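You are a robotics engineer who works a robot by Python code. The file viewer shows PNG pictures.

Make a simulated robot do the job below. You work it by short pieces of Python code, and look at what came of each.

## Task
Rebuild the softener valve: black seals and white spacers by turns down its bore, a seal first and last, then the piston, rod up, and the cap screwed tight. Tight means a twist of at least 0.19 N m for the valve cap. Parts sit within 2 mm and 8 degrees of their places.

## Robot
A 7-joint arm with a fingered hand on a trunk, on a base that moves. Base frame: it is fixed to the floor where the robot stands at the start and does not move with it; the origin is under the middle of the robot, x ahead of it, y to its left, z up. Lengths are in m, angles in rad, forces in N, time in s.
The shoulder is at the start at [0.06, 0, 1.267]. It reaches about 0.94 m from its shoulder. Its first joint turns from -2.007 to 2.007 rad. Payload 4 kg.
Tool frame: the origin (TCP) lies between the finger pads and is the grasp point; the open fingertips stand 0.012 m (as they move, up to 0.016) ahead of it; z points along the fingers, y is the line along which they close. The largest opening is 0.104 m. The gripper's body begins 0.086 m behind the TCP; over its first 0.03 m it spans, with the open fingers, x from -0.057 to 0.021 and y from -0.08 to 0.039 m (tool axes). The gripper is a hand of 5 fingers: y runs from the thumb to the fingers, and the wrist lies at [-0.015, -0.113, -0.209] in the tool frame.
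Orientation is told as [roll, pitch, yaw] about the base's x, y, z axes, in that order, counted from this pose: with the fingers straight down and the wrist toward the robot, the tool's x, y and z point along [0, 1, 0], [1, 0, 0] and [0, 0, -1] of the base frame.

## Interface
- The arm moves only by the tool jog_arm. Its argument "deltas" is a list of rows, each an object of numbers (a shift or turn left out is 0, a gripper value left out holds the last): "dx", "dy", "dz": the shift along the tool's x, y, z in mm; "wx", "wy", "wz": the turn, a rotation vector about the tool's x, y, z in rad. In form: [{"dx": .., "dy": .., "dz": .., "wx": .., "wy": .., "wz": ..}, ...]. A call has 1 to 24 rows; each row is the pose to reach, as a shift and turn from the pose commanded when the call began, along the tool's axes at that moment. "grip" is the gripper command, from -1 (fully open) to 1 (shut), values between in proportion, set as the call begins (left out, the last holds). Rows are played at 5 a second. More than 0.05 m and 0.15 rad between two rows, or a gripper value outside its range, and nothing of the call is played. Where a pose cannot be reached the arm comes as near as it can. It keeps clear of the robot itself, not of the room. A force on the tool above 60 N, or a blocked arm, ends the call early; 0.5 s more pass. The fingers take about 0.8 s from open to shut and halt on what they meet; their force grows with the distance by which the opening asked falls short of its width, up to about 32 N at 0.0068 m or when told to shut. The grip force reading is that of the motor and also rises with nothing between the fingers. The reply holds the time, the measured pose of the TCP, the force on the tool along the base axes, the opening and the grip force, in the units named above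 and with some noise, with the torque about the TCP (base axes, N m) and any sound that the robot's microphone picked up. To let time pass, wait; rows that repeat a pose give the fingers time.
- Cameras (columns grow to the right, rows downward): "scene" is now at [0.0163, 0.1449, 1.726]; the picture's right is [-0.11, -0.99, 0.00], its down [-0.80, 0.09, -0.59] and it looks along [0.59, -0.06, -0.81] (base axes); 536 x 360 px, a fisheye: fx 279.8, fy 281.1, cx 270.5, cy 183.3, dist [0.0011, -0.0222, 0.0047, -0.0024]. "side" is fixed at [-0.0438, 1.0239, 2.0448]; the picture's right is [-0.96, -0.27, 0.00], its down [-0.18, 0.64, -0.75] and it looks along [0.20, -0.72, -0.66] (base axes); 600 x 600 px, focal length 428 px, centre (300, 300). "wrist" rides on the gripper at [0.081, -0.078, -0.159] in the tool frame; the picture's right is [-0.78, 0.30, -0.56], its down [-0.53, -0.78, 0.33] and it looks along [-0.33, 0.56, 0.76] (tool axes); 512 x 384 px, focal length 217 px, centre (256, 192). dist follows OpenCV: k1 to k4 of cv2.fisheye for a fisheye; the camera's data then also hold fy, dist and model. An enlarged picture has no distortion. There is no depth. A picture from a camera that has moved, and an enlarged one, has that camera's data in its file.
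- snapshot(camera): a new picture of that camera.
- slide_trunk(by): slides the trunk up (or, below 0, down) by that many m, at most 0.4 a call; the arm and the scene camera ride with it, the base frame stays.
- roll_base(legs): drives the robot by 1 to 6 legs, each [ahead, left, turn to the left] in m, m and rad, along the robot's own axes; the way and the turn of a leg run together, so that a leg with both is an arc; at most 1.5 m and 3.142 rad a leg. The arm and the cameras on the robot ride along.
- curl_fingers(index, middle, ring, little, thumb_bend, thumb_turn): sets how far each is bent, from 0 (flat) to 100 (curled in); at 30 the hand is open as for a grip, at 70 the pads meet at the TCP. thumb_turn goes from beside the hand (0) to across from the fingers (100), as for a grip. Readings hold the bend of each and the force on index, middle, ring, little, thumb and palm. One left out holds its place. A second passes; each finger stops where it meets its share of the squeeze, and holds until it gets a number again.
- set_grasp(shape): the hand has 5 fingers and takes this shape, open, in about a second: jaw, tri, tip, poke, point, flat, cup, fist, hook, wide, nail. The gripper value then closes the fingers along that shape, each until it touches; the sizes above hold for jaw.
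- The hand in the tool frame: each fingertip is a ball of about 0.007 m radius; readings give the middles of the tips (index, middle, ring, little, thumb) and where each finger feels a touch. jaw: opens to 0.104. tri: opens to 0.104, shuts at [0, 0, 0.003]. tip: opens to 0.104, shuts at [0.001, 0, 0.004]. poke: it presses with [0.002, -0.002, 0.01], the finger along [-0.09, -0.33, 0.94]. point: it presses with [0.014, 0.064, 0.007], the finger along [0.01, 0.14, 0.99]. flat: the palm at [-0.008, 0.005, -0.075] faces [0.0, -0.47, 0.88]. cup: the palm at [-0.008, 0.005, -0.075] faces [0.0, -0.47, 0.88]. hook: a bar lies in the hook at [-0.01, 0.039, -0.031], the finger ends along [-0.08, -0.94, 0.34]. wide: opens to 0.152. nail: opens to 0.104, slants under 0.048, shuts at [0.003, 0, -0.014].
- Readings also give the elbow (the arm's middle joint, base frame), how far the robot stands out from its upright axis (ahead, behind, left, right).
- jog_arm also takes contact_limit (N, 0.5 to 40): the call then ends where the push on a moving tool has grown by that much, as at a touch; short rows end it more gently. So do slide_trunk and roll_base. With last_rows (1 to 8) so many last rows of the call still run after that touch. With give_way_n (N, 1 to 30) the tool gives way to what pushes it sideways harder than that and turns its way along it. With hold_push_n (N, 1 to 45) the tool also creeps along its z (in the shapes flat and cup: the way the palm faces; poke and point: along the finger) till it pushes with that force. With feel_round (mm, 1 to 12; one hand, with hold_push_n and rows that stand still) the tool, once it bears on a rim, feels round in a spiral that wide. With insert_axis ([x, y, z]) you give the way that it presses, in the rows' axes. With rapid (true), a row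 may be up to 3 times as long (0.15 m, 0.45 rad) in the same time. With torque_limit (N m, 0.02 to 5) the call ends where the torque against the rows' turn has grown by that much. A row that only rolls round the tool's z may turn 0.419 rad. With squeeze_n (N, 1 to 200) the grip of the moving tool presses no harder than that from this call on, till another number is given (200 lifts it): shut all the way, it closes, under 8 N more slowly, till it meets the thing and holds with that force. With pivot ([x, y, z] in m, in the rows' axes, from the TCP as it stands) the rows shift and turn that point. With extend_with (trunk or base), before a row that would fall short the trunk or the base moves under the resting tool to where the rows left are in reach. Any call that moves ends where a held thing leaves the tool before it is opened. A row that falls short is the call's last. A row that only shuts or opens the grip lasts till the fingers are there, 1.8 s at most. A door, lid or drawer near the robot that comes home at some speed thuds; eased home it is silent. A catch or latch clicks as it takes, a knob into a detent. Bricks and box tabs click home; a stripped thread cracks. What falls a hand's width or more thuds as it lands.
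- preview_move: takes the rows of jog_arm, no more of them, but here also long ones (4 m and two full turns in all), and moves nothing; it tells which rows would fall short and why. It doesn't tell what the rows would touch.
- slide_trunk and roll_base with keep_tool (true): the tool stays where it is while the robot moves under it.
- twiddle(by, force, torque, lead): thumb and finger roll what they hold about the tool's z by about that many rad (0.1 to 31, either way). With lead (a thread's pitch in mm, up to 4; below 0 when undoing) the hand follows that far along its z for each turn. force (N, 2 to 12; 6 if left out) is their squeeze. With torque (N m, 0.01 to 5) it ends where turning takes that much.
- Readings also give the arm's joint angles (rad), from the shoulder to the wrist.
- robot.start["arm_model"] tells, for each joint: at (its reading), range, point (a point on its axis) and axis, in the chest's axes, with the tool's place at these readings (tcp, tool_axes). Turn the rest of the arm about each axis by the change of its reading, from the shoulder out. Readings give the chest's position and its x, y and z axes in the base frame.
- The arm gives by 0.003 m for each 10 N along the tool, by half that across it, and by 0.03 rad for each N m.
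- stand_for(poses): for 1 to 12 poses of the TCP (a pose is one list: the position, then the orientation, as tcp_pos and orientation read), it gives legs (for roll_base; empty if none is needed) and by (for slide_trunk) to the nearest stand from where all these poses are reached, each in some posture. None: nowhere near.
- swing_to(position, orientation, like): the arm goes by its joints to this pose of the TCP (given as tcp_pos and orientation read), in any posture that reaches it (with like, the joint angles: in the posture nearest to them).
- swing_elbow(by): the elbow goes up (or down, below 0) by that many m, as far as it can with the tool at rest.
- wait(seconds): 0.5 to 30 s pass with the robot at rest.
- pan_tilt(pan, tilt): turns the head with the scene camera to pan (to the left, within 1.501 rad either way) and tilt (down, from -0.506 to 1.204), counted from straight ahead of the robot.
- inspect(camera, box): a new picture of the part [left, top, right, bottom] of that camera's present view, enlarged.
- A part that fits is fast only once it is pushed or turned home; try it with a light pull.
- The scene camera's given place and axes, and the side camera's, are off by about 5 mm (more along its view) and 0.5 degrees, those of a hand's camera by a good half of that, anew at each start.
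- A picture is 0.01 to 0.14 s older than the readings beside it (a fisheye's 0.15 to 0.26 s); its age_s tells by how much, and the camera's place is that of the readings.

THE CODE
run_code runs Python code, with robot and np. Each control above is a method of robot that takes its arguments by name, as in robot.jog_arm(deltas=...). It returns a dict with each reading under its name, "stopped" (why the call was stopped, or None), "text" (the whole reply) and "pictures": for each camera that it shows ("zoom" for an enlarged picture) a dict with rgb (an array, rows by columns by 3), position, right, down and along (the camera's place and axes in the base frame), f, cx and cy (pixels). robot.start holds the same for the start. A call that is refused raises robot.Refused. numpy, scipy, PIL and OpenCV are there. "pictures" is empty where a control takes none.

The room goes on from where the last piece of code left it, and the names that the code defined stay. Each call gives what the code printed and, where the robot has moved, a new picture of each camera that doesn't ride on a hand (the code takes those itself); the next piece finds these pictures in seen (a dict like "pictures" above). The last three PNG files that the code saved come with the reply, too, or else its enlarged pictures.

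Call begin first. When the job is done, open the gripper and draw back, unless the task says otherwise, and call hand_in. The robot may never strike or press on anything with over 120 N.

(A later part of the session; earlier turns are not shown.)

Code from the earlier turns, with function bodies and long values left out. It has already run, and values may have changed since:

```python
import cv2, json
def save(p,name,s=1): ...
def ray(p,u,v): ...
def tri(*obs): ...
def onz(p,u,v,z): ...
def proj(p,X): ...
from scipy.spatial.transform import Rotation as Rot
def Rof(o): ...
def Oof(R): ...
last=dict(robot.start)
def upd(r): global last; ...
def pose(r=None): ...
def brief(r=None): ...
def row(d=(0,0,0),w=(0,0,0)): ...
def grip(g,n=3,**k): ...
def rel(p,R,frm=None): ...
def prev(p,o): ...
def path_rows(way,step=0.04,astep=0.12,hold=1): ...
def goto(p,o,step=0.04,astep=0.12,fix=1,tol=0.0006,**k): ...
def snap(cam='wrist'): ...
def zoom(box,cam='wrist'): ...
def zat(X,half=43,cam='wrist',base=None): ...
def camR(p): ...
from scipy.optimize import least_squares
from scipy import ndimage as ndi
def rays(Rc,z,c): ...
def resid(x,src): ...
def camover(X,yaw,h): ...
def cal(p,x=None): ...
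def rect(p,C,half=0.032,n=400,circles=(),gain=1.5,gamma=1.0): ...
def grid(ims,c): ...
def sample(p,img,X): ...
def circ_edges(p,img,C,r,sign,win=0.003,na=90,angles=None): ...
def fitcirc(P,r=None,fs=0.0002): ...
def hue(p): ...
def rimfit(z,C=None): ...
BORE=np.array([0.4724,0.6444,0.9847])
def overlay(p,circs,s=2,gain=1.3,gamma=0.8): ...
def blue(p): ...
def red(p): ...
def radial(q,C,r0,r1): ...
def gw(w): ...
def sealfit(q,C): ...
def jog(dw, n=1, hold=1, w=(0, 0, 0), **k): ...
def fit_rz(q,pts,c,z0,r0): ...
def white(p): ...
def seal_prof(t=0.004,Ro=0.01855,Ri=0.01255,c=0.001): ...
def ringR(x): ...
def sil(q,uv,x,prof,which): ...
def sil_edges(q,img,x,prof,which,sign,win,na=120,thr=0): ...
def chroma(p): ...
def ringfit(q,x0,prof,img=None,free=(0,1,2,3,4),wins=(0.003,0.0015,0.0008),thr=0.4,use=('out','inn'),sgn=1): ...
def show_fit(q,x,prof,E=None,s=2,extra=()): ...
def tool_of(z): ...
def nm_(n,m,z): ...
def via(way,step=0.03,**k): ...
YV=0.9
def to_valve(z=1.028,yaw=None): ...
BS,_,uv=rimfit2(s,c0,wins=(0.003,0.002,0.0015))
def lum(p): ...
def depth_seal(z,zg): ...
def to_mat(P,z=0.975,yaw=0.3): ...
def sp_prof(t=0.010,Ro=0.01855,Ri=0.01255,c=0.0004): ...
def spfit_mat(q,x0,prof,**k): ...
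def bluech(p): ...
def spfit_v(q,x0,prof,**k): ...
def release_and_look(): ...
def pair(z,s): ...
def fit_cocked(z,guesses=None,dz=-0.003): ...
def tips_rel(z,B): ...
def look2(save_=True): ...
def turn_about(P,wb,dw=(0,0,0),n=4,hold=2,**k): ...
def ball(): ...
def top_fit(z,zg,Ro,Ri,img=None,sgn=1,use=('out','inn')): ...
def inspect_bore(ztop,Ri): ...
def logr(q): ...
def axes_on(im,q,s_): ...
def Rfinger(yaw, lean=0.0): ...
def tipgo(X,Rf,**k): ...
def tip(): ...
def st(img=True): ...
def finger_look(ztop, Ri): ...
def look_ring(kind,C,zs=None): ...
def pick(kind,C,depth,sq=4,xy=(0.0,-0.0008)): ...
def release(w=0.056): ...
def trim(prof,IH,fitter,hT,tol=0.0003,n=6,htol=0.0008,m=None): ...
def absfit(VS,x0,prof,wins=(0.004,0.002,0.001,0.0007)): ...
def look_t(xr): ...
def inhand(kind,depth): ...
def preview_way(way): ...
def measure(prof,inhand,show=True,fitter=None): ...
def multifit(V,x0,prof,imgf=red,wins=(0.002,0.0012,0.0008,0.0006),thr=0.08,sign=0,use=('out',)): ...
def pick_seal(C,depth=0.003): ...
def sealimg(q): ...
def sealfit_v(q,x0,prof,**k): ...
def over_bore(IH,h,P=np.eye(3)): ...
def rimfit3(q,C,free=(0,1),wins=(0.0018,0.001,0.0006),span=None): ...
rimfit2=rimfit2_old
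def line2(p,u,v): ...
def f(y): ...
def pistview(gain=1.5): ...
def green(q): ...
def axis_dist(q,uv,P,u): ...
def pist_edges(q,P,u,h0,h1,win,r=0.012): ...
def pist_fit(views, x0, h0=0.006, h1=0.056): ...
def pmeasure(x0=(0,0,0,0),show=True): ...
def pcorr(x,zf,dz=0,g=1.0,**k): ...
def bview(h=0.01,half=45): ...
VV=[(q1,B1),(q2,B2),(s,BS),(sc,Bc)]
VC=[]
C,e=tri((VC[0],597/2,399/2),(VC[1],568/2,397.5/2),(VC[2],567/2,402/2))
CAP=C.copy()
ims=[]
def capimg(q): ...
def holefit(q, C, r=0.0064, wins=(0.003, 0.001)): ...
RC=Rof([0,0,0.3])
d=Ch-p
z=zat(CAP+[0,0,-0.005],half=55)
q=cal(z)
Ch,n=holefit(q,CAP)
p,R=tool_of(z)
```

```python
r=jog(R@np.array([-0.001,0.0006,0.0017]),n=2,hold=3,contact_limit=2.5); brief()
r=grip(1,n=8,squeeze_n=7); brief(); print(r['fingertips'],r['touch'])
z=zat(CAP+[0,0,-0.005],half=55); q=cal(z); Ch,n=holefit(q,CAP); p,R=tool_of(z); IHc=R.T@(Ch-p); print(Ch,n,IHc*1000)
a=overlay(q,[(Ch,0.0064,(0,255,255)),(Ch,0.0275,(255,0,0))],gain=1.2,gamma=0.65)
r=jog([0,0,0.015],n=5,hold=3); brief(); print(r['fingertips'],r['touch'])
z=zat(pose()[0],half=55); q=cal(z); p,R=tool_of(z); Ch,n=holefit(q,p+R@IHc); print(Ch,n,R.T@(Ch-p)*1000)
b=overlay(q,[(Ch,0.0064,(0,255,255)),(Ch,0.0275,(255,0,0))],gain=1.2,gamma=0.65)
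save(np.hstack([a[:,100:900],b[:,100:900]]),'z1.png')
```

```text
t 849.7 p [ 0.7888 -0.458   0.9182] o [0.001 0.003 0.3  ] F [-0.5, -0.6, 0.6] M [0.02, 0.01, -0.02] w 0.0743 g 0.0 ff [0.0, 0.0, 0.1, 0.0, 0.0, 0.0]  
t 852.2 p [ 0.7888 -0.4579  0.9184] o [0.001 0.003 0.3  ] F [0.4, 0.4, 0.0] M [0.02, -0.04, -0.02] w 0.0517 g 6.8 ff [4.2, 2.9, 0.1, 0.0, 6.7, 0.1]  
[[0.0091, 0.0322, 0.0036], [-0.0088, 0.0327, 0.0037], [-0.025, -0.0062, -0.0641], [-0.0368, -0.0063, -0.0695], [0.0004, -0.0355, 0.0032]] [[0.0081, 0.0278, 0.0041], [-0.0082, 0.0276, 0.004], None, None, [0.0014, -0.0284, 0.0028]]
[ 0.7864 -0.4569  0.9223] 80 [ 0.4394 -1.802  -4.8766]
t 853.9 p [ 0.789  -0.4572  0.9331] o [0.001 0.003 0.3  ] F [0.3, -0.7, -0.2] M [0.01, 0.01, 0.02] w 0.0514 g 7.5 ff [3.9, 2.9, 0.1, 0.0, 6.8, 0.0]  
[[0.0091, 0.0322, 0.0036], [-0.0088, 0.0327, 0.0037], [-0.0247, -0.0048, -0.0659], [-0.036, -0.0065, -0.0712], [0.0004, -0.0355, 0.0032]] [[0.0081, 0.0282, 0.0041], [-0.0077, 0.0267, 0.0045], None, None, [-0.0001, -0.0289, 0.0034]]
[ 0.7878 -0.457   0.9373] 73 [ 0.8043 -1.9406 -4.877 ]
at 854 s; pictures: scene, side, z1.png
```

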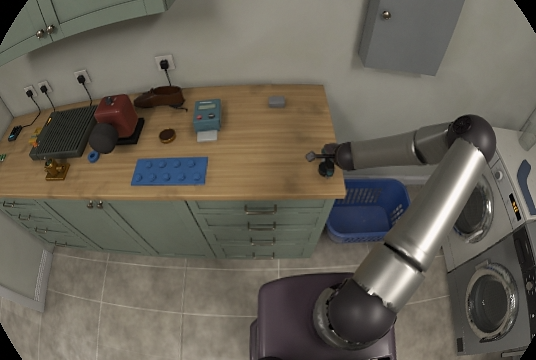

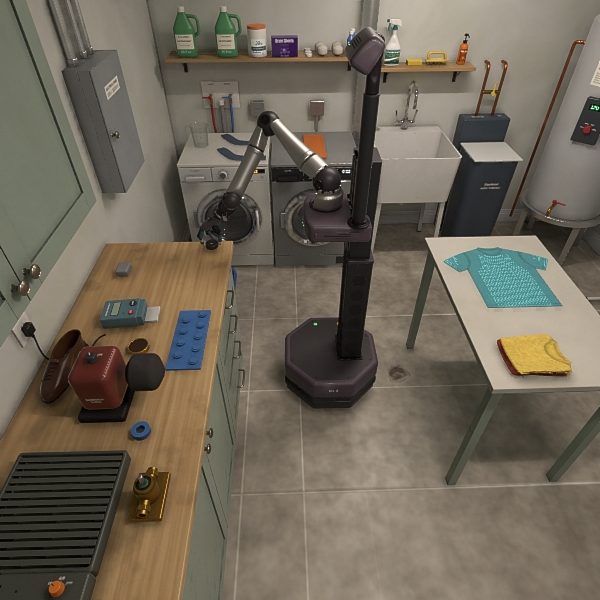

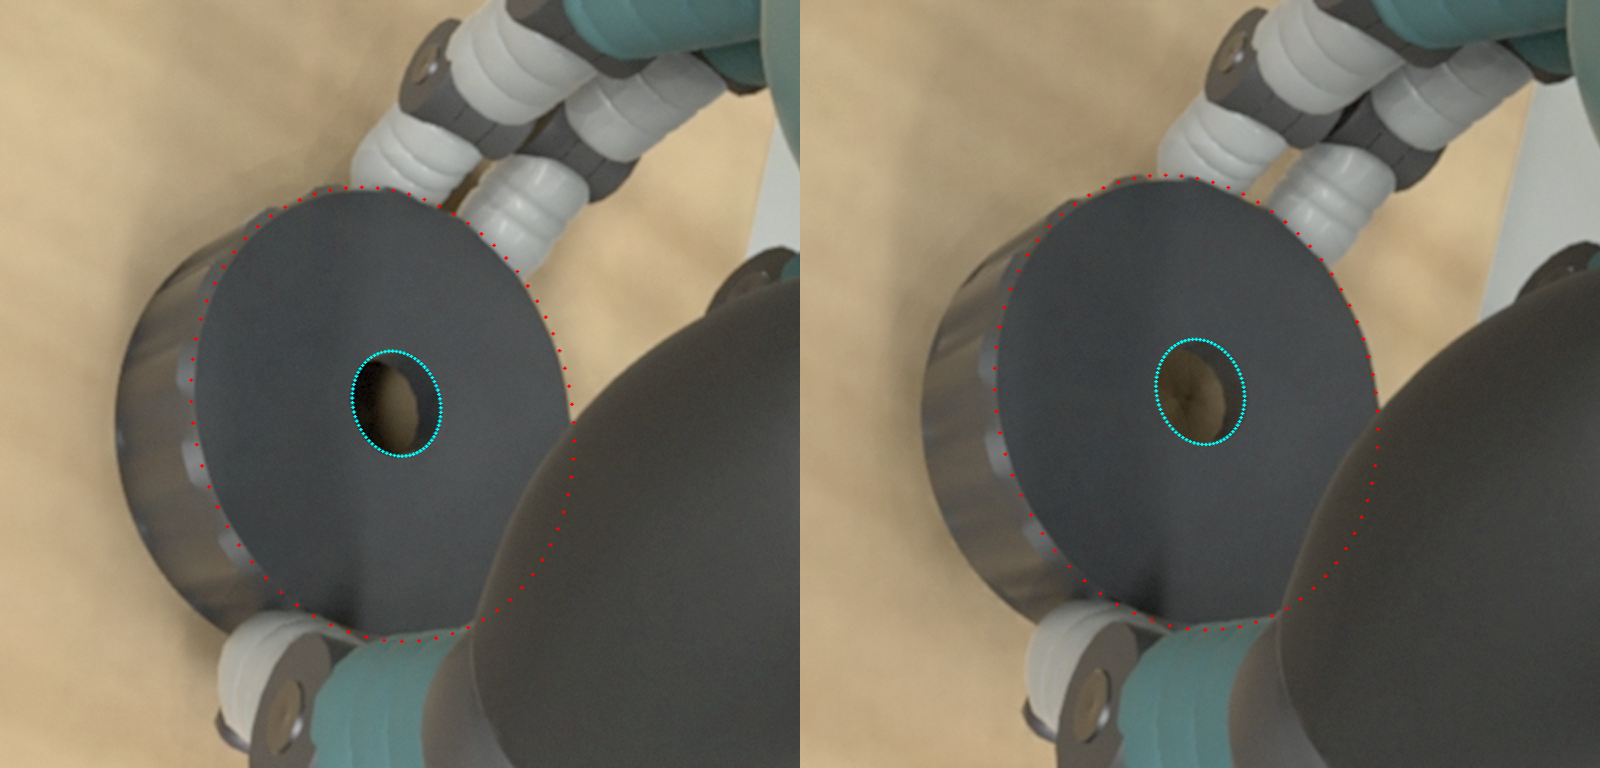

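```python
p,R=pose()
way=[([p[0],p[1],1.0],RC),(nm_(0.56,-0.62,1.13),RC)]
print(preview_way(way)); r=via(way,step=0.02); upd(robot.wait(seconds=3)); brief()
z=zat(pose()[0],half=55); q=cal(z); p,R=tool_of(z); Ch,n=holefit(q,p+R@IHc); ih=R.T@(Ch-p); print(n,ih*1000,last['touch'])
if np.linalg.norm(ih[:2]-IHc[:2])<0.0015:
    r=upd(robot.roll_base(legs=[[0,0.98,0]])); print(r['text'])
z=zat(pose()[0],half=55); q=cal(z); p,R=tool_of(z); Ch,n=holefit(q,p+R@IHc); ih=R.T@(Ch-p); print(n,ih*1000,last['touch'])
save(overlay(q,[(Ch,0.0064,(0,255,255)),(Ch,0.0275,(255,0,0))],gain=1.2,gamma=0.65),'z1.png')
```

```text
every row is in reach
t 859.9 p [ 0.7163 -0.4273  1.1293] o [ 0.001 -0.005  0.3  ] F [0.0, 0.2, -0.9] M [-0.01, -0.03, 0.03] w 0.0519 g 7.4 ff [4.0, 2.2, 0.1, 0.0, 6.4, 0.0]  
31 [ 0.8808 -1.4715 -4.8746] [[0.0093, 0.0279, 0.0038], [-0.0077, 0.0271, 0.0041], None, None, [0.0009, -0.0289, 0.0028]]
clock: 865.1
tcp_pos: [0.4377, 0.5113, 1.1299]
orientation: [0.0, -0.003, 0.3]
wrist_force: [0.5, -0.2, -1.1]
moment: [0.04, -0.02, 0.0]
width: 0.0515
grasp_force: 6.9
shape: tri
bend: [51.0, 51.0, 100.0, 100.0, 49.0, 100.0]
finger forces: [3.6, 2.7, 0.0, 0.1, 6.3, 0.0]
fingertips: [[0.0088, 0.0319, 0.0045], [-0.0091, 0.032, 0.0041], [-0.0253, -0.0037, -0.0647], [-0.036, -0.0065, -0.0712], [0.0004, -0.0355, 0.0032]]
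touch: [[0.0084, 0.0275, 0.0042], [-0.0081, 0.0274, 0.0044], -, -, [0.0008, -0.0293, 0.0031]]
joint angles: [0.73, 0.389, 0.805, 2.094, -1.19, 0.257, 1.028]
elbow: [0.1229, 0.3225, 1.5791]
trunk travel left (down, up): [-0.837, 0.153]
robot x, y, heading: [-0.0577, 0.3577, 0.293]
stands out: [0.582, 0.276, 0.276, 0.276]
chest position: [-0.0535, 0.3591, 1.2566]
chest axes: [[0.9579, 0.2869, -0.0011], [-0.2869, 0.9579, 0.0], [0.0011, 0.0004, 1.0]]
head pan, tilt: [0.0, 1.0]
36 [ 2.5698 -3.8916 -4.8914] [[0.0084, 0.0275, 0.0042], [-0.0081, 0.0274, 0.0044], None, None, [0.0008, -0.0293, 0.0031]]
at 865 s; pictures: scene, side, z1.png
```

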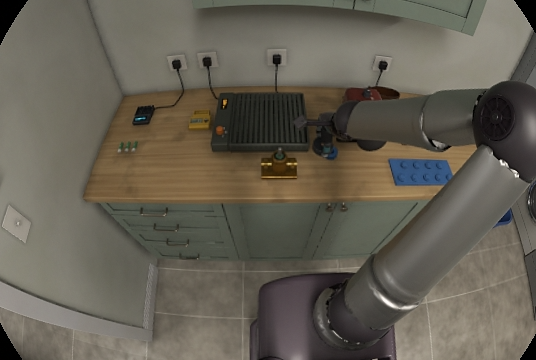

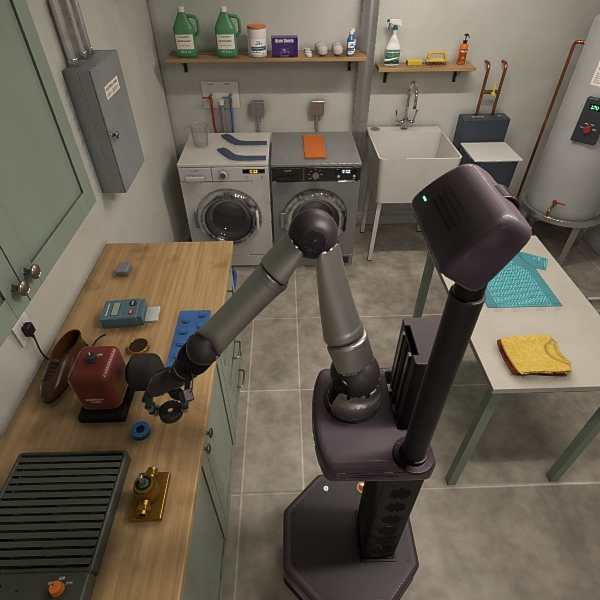

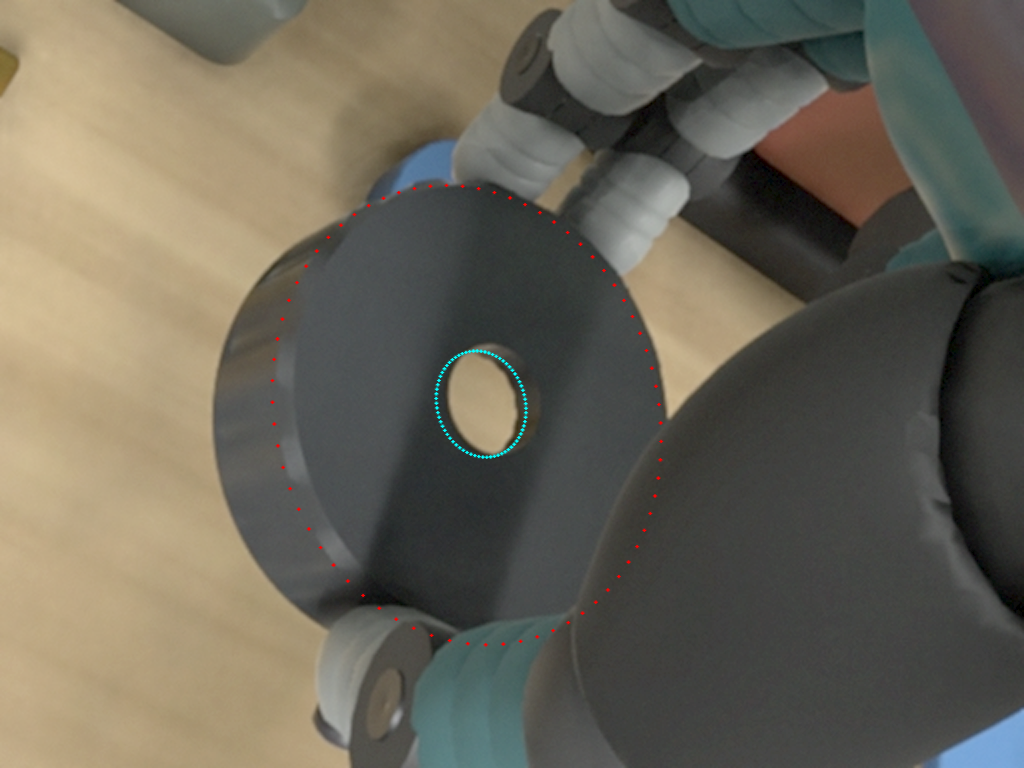

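```python
IHc=np.array([0.0006,-0.0019,-0.0049])
for yaws in ([0.6,0.9,1.2,1.5,1.8,2.1],[0.3,0,-0.3,-0.6,-0.9,-1.2,-1.5]):
    print(yaws,preview_way([([BORE[0],BORE[1],1.05],[0,0,0.5])]+[([BORE[0],BORE[1],0.99],[0,0,y]) for y in yaws]))
RV=Rof([0,0,YV]); T=BORE-RV@IHc
r=via([([T[0],T[1],1.11],Rof([0,0,0.7])),([T[0],T[1],1.06],RV)],step=0.02); upd(robot.wait(seconds=0.7)); brief(); print(last['joint angles'])
V3=bview(h=0.045,half=60)
Bw,ib,_=rimfit2(V3[0],BORE,span=0.004); print(Bw,ib)
Bs,ib,_=rimfit2(V3[1],BS,span=0.001); print(Bs,ib)
save(overlay(V3[0],[(Bw,0.02017,(0,255,255)),(Bw+[0,0,0.033],0.005,(255,255,0))]),'z1.png')
```

```text
[0.6, 0.9, 1.2, 1.5, 1.8, 2.1] every row is in reach
[0.3, 0, -0.3, -0.6, -0.9, -1.2, -1.5] every row is in reach
t 868.6 p [0.4722 0.6465 1.0604] o [-0.001  0.     0.899] F [-0.2, 0.9, -0.7] M [0.02, 0.01, -0.01] w 0.0515 g 6.2 ff [3.7, 2.6, 0.0, 0.1, 6.2, 0.0]  
[0.585, 0.927, 0.967, 1.766, -1.206, 0.349, 0.396]
[0.4722 0.6441 0.9847] {'n': 165, 'inl': 117, 'med': 0.082, 'b': [0.017, -0.191]}
[0.471  0.6451 0.9847] {'n': 180, 'inl': 124, 'med': 0.083, 'b': [-0.041, -0.044]}
at 869 s; pictures: scene, side, m.png, z1.png
```

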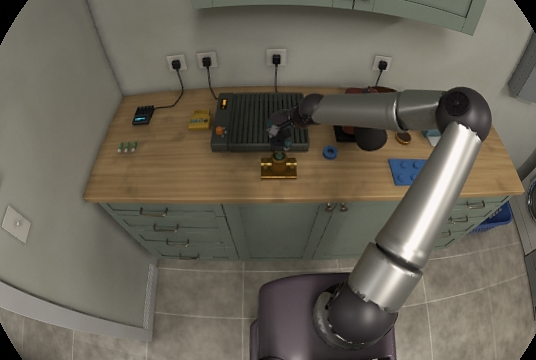

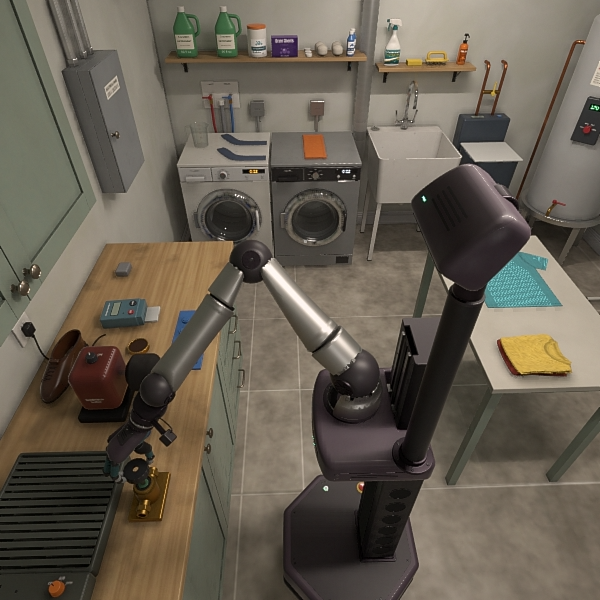

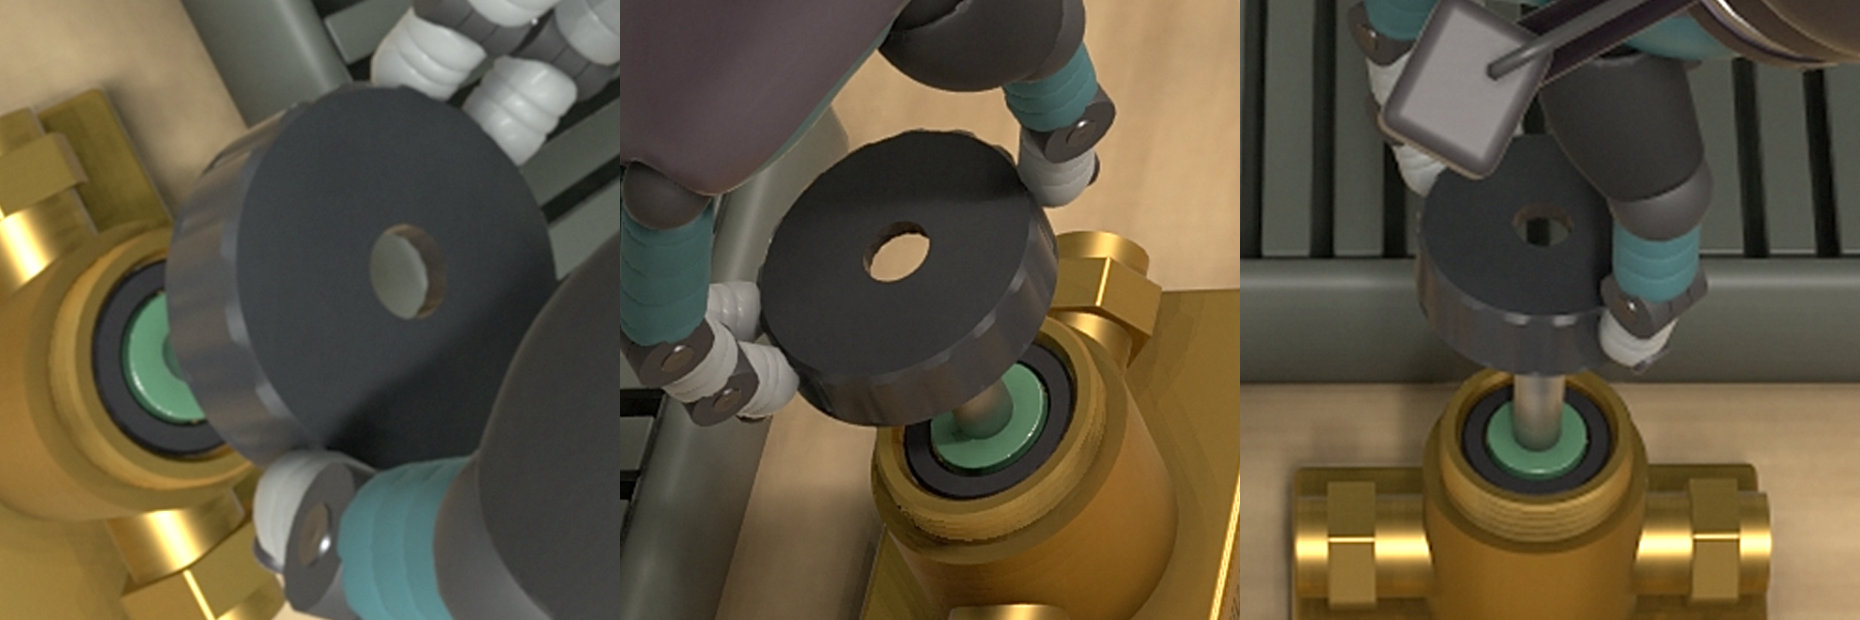

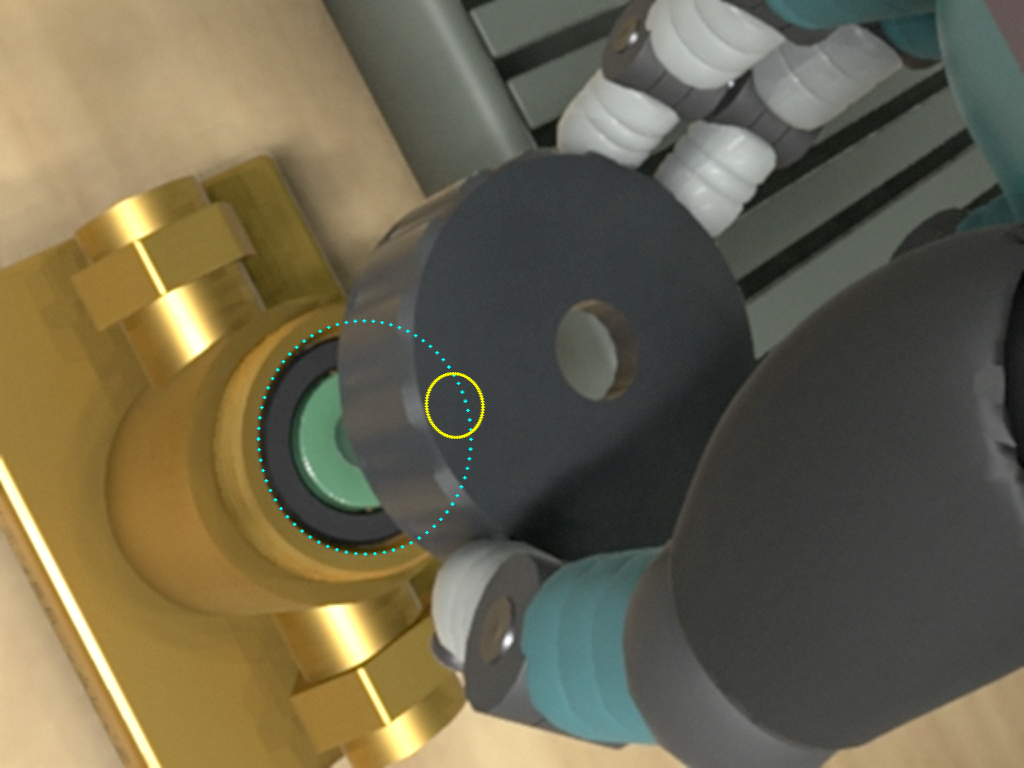

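```python
BC,ib,_=rimfit2(V3[2],BORE,span=0.005); print(BC,ib)
def holefit2(q,C,r=0.0064,span=0.0025):
    a=np.log(capimg(q)+10); C=np.array(C,float)
    ang=np.linspace(0,2*np.pi,72,endpoint=False); e=np.stack([np.cos(ang),np.sin(ang),0*ang],-1)
    g=np.arange(-span,span+1e-6,0.0001); G=np.stack(np.meshgrid(g,g,[0],indexing='ij'),-1).reshape(-1,1,3)+C
    S=lambda rr: np.stack([sample(q,a[...,k],G+e*rr) for k in range(3)],-1)
    i,o,o2=S(r-0.0004),S(r+0.0004),S(r+0.001)
    sc=np.minimum(np.linalg.norm(i-o,axis=-1),0.2)-2*np.minimum(np.linalg.norm(o2-o,axis=-1),0.2)
    sc=sc.mean(1); w=np.maximum(sc-(sc.max()-0.02),0); c=(G[:,0]*w[:,None]).sum(0)/w.sum()
    return c,round(float(sc.max()),3)
def cmeasure(show=True):
    p,R=pose(); H=p+R@IHc; C=(H+BORE)/2
    z=zat(C,half=52); q=cal(z); s=zat(C,half=50,cam='side')
    sc=robot.inspect(camera='scene',box=[249,120,309,180])['pictures']['zoom']; sc['cam']='scene'
    p,R=tool_of(z); Hw,k1=holefit2(q,p+R@IHc); ih=R.T@(Hw-p)
    Hs,k2=holefit2(s,H+BS-BORE); Hc,k3=holefit2(sc,H+BC-BORE)
    X,e=tri((s,*proj(s,Hs)),({**sc,'position':sc['position']+BS-BC},*proj(sc,Hc)))
    print('inhand',(ih*1000).round(2),k1,'| arm',((Hw-BORE)*1000).round(2),'side',((Hs-BS)*1000).round(2),k2,'scene',((Hc-BC)*1000).round(2),k3,'tri',((X-BS)*1000).round(2),e,'F',last.get('mean force'))
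    if show:
        ims=[]
        for v,Hh,B in ((q,Hw,BORE),(s,Hs,BS),(sc,Hc,BC)):
            im=overlay(v,[(Hh,0.0064,(255,0,0)),(B+[0,0,0.033],0.0045,(255,255,0))],s=3,gain=1.4,gamma=0.7); c=(proj(v,(Hh+B)/2)*3).astype(int); hh=480 if v is q else 380
            c=np.clip(c,hh,[im.shape[1]-hh,im.shape[0]-hh]); ims.append(cv2.resize(im[c[1]-hh:c[1]+hh,c[0]-hh:c[0]+hh],(620,620),interpolation=cv2.INTER_AREA))
        save(np.hstack(ims),'m.png')
    return dict(q=q,s=s,sc=sc,Hw=Hw,Hs=Hs,Hc=Hc,X=X-BS)
r=goto([T[0],T[1],1.022],RV,step=0.005,fix=0,contact_limit=2.5); upd(robot.wait(seconds=0.7)); brief()
m=cmeasure()
```

```text
[0.4718 0.6463 0.9847] {'n': 170, 'inl': 136, 'med': 0.078, 'b': [-0.066, 0.034]}
t 871.4 p [0.4756 0.6445 1.0199] o [-0.001  0.     0.899] F [-0.9, 0.4, -0.3] M [-0.02, -0.03, -0.02] w 0.0515 g 7.2 ff [3.7, 2.6, 0.1, 0.0, 6.2, 0.1]  
inhand [ 0.91 -2.35 -4.9 ] 0.004 | arm [ 0.42 -1.45 40.32] side [ 0.5  -0.29 40.1 ] -0.008 scene [ 0.47 -1.9  40.1 ] 0.008 tri [ 2.02 -1.38 37.74] [0.0003, 0.0003] F [-0.43, 0.1, 0.16]
at 871 s; pictures: scene, side, m.png
```

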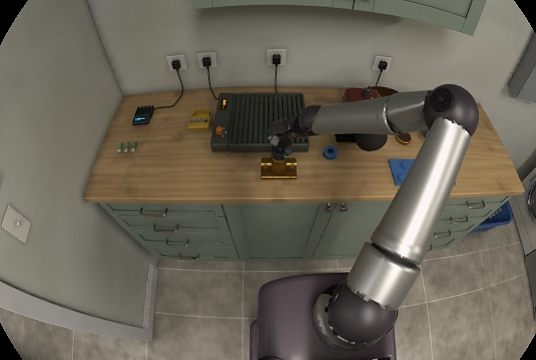

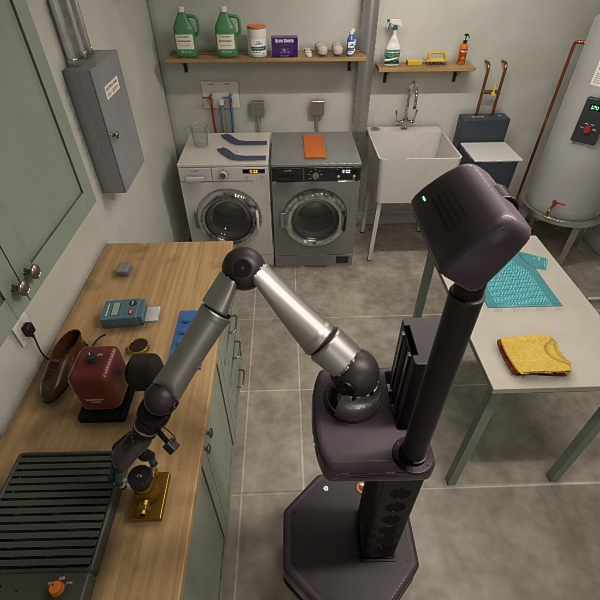

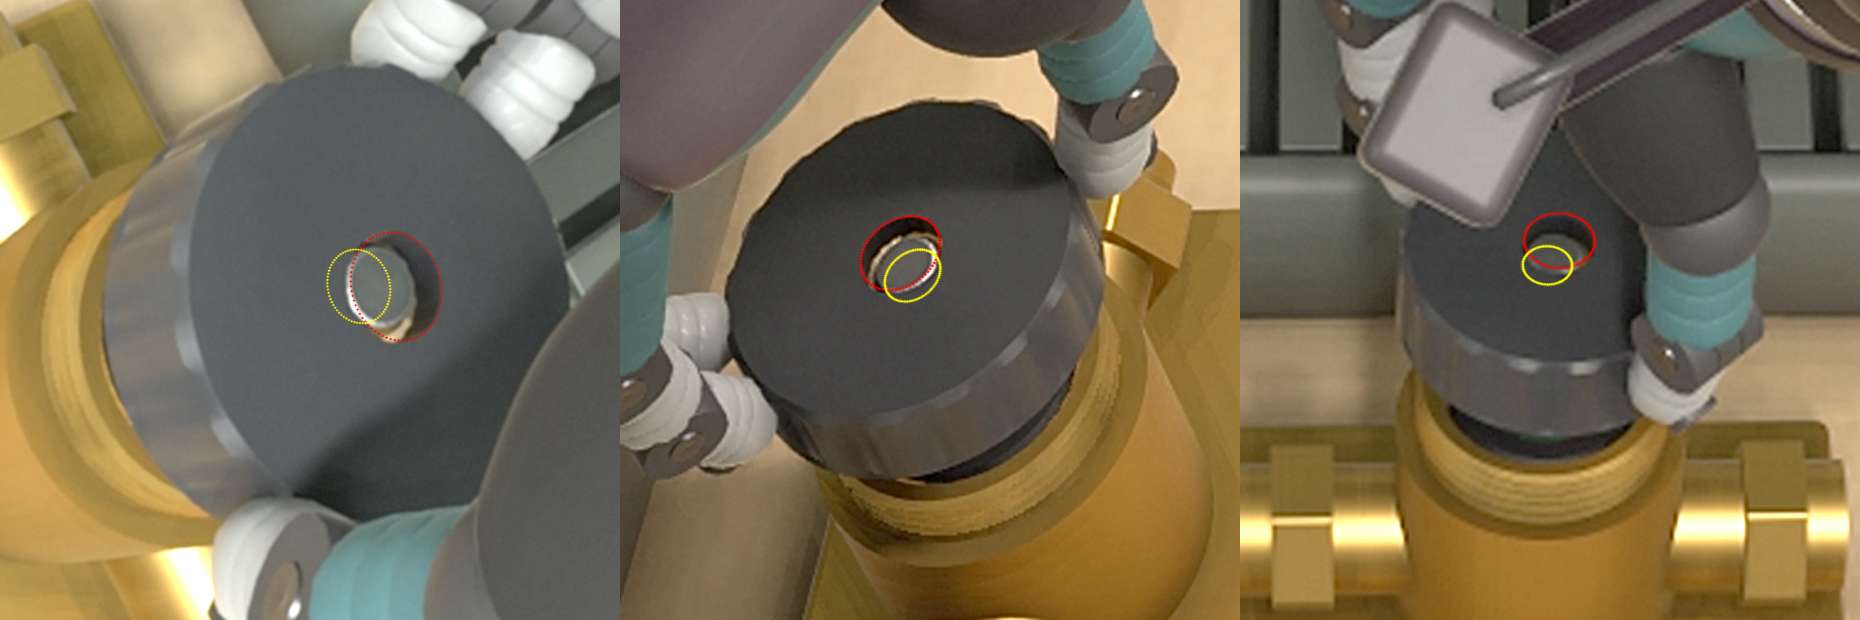

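```python
def holeviews(m,half=0.012,n=560):
    ims=[]
    for v,B in ((m['q'],BORE),(m['s'],BS),(m['sc'],BC)):
        ims.append(rect(v,B+[0,0,0.035],half=half,n=n,circles=[0.005,0.01],gain=1.5,gamma=0.7))
        d=B+[0,0,0.035]-v['position']; print((d[:2]/-d[2]).round(3))
    save(np.hstack(ims),'z1.png')
holeviews(m)
```

```text
[0.661 0.071]
[ 0.502 -0.37 ]
[0.806 0.197]
at 871 s; pictures: z1.png
```

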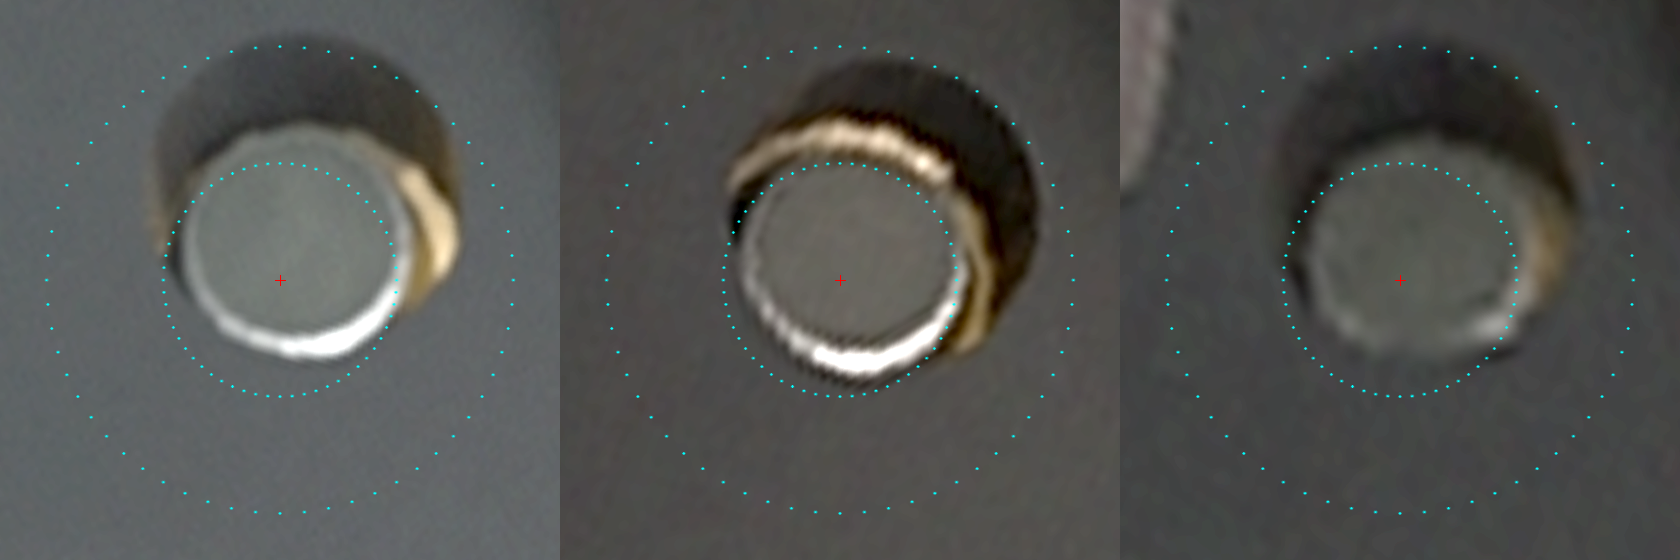

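```python
r=jog([-0.002,0.0013,0],n=2,hold=4); brief()
m=cmeasure(); holeviews(m)
```

```text
t 872.6 p [0.4735 0.6463 1.0213] o [-0.001  0.002  0.899] F [0.2, -0.4, -0.5] M [-0.02, -0.01, 0.02] w 0.0515 g 7.0 ff [3.6, 2.7, 0.1, 0.0, 6.2, 0.0]  
inhand [ 0.88 -2.49 -4.9 ] 0.01 | arm [-2.39 -0.15 40.87] side [-1.83  1.69 41.5 ] -0.023 scene [-3.05 -0.61 41.5 ] 0.011 tri [ 0.22  0.16 37.45] [0.0, 0.0] F [-0.01, 0.15, -0.4]
[0.675 0.061]
[ 0.502 -0.37 ]
[0.806 0.197]
at 873 s; pictures: scene, side, m.png, z1.png
```

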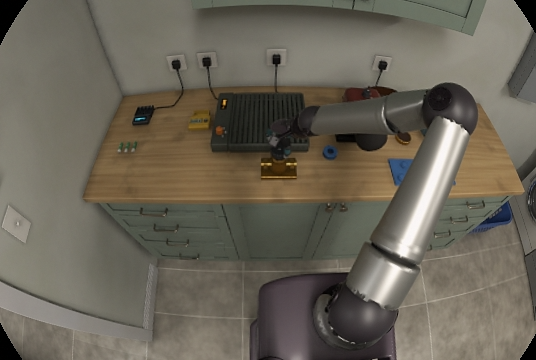

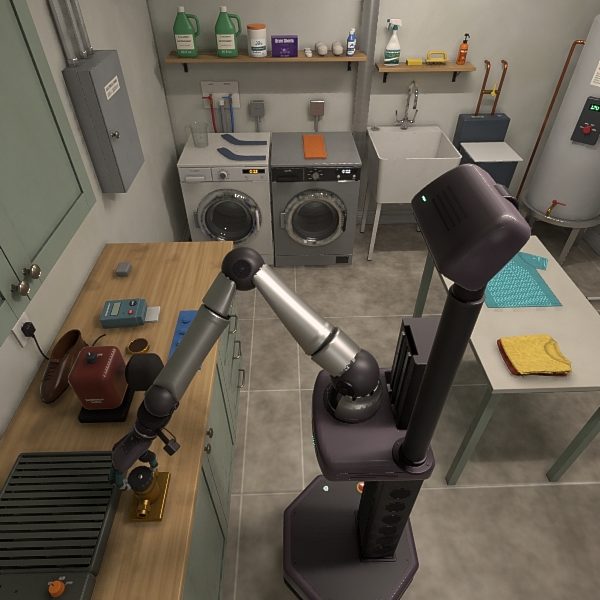

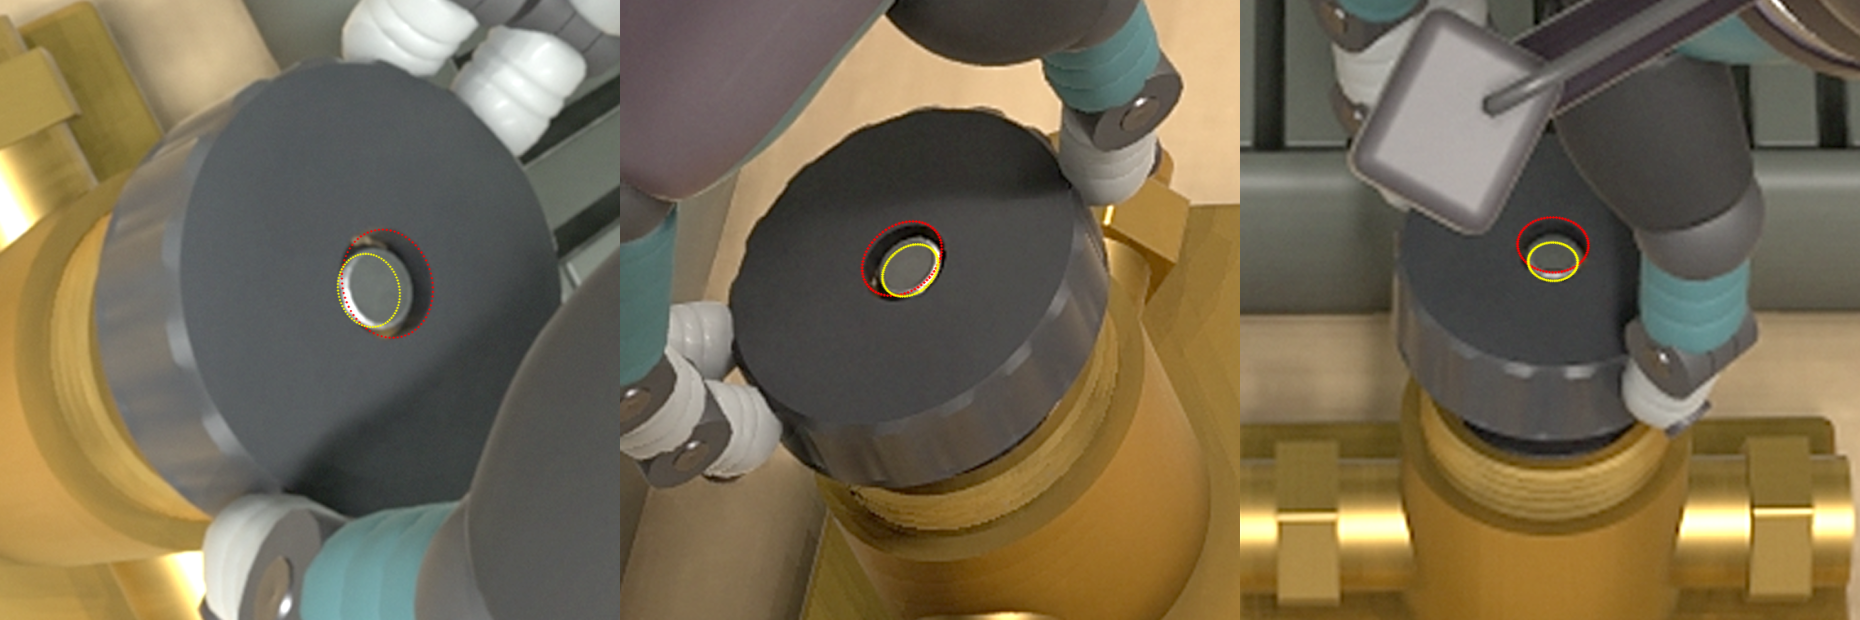

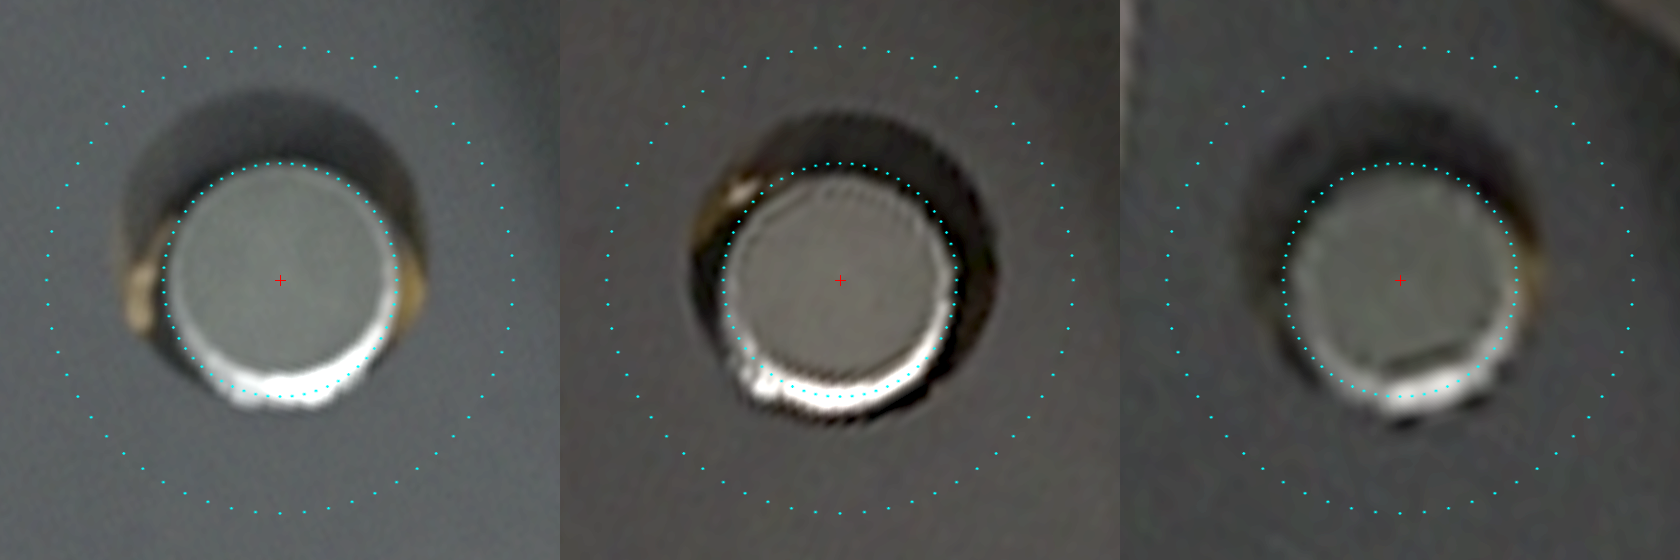

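```python
ims=[rect(v,B+[0,0,0.035],half=0.012,n=460,circles=[0.005,0.01],gain=1.5,gamma=0.7) for v,B in VV[1:]]
ims.append(rect(m['s'],BS+[0,0,0.035],half=0.012,n=460,circles=[0.005,0.01],gain=1.5,gamma=0.7))
save(np.hstack(ims),'z1.png')
```

```text
at 873 s; pictures: z1.png
```

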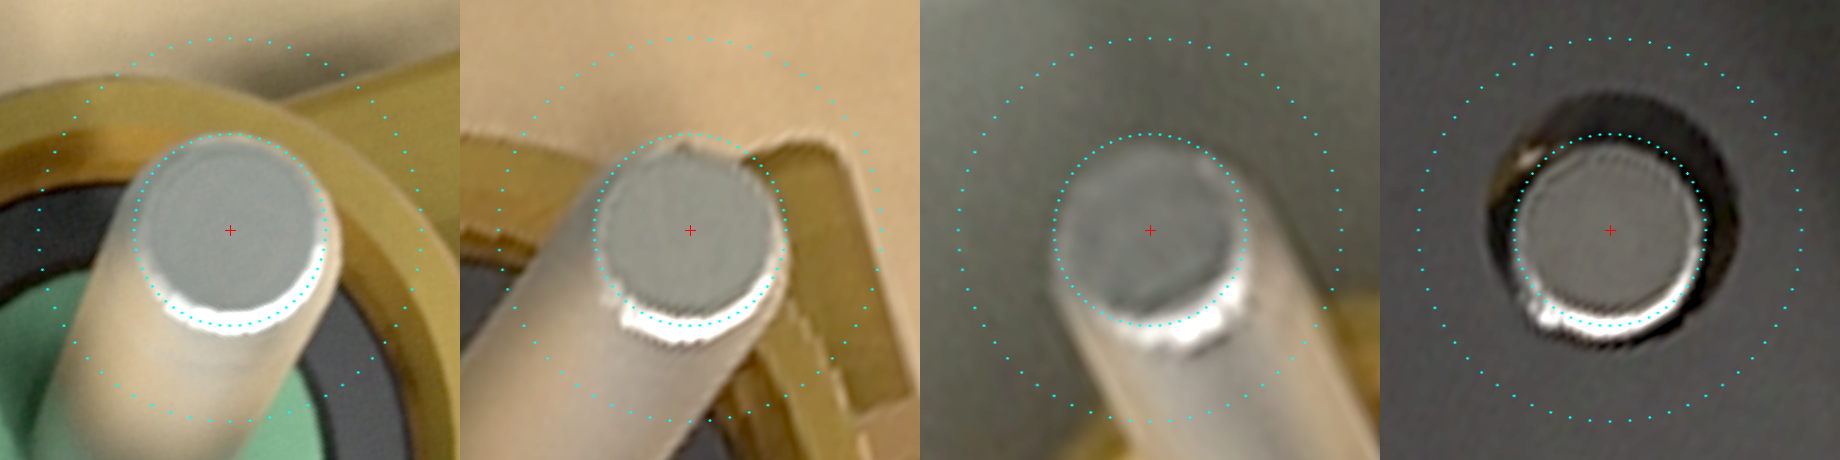

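```python
def capview(h,off=(0,0),V=None):
    C=BORE+[0,0,h-0.008]
    if V is None:
        z=zat(C,half=52); q=cal(z); s=zat(C,half=50,cam='side')
        sc=robot.inspect(camera='scene',box=[249,125,309,185])['pictures']['zoom']; sc['cam']='scene'
        V=(q,s,sc)
    ims=[]
    for k,(v,B) in enumerate(zip(V,(BORE,BS,BC))):
        H=B+[off[0],off[1],h]
        im=overlay(v,[(H,0.0274,(255,0,0)),(H,0.0064,(255,0,0)),(H+[0,0,-0.0175],0.0285,(0,255,0))],s=3,gain=1.4,gamma=0.7); c=(proj(v,H+[0,0,-0.008])*3).astype(int); hh=460 if k==0 else 340
        c=np.clip(c,hh,[im.shape[1]-hh,im.shape[0]-hh]); ims.append(cv2.resize(im[c[1]-hh:c[1]+hh,c[0]-hh:c[0]+hh],(620,620),interpolation=cv2.INTER_AREA))
    save(np.hstack(ims),'m.png'); return V
z0=pose()[0][2]
r=jog([0,0,-0.015],n=8,hold=4,contact_limit=2.5); brief(); print(last.get('mean force'))
V=capview(0.03745+pose()[0][2]-z0)
```

```text
t 875.2 p [0.4739 0.6461 1.0055] o [-0.001  0.002  0.899] F [-0.1, 0.7, 0.2] M [0.03, 0.02, -0.02] w 0.0516 g 7.4 ff [3.5, 2.8, 0.0, 0.0, 6.5, 0.1]  
[-0.1, -0.47, -0.3]
at 875 s; pictures: scene, side, m.png
```

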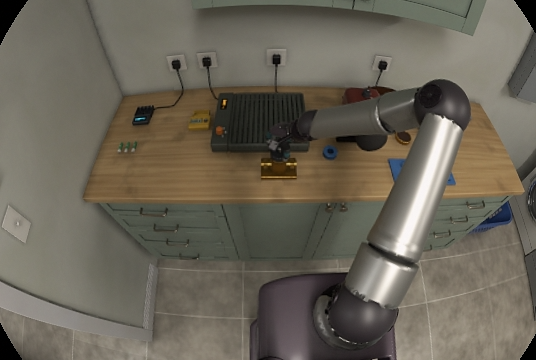

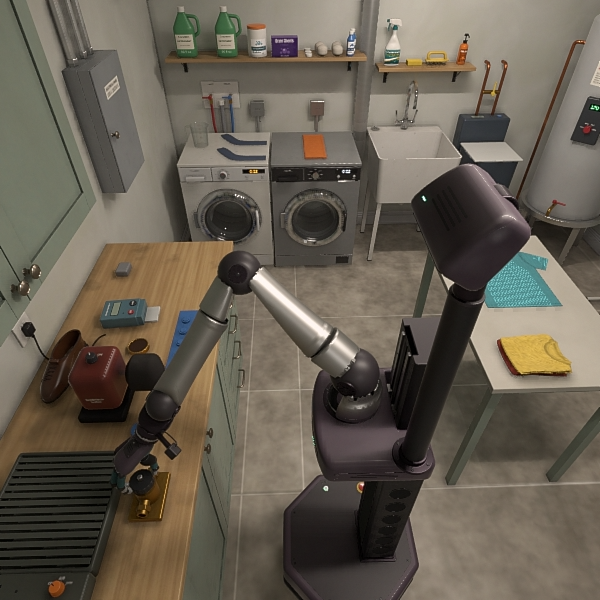

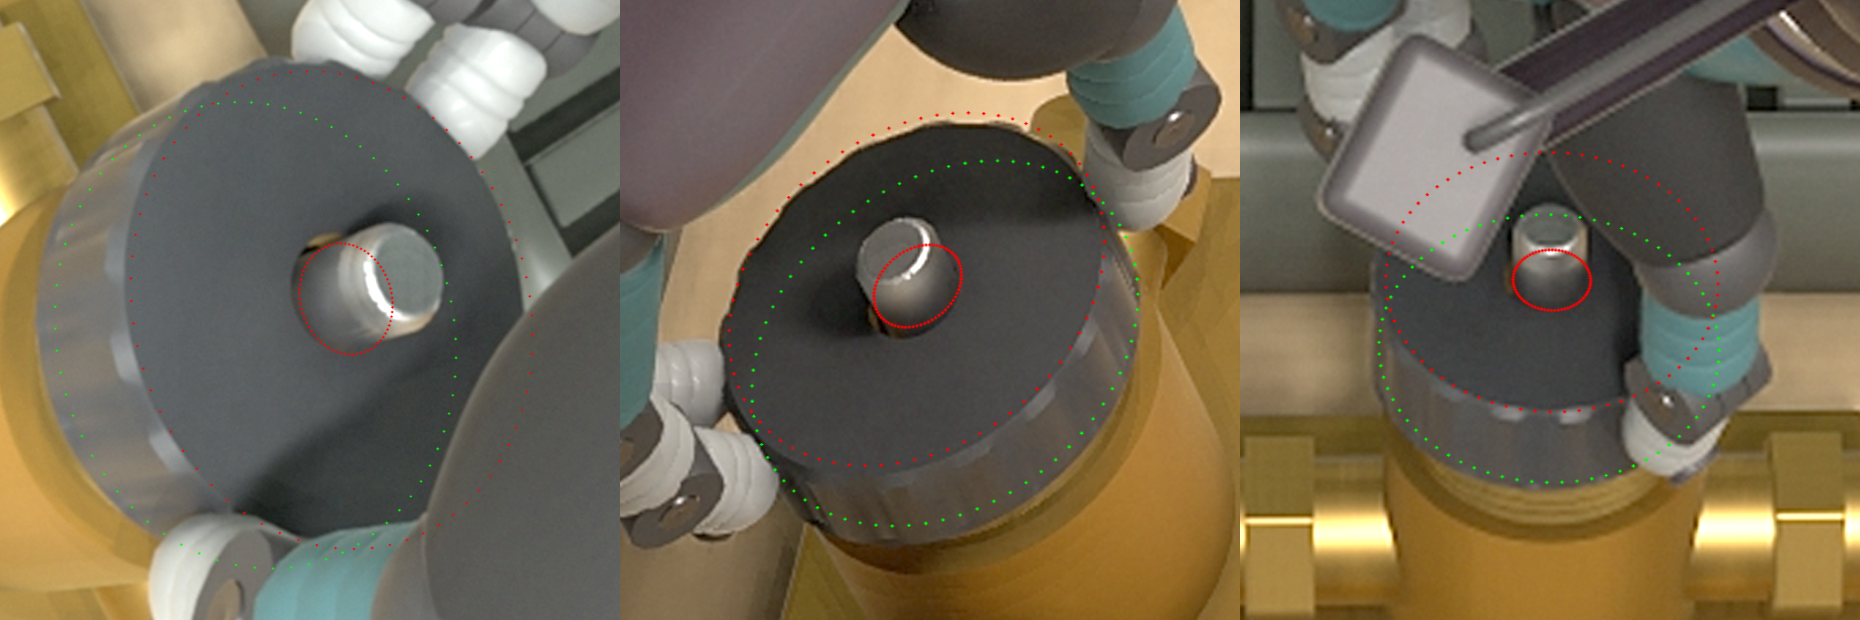

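```python
def caprect(V,h,off=(0,0),half=0.036):
    ims=[rect(v,B+[off[0],off[1],h],half=half,n=620,circles=[0.0064,0.0274],gain=1.5,gamma=0.65) for v,B in zip(V,(BORE,BS,BC))]
    save(np.hstack(ims),'z1.png')
caprect(V,0.0217)
ims=[rect(v,B+[0,0,0.0217],half=0.014,n=620,circles=[0.0064],gain=1.5,gamma=0.65) for v,B in zip(V,(BORE,BS,BC))]
save(np.hstack(ims),'z2.png')
```

```text
at 875 s; pictures: z1.png, z2.png
```

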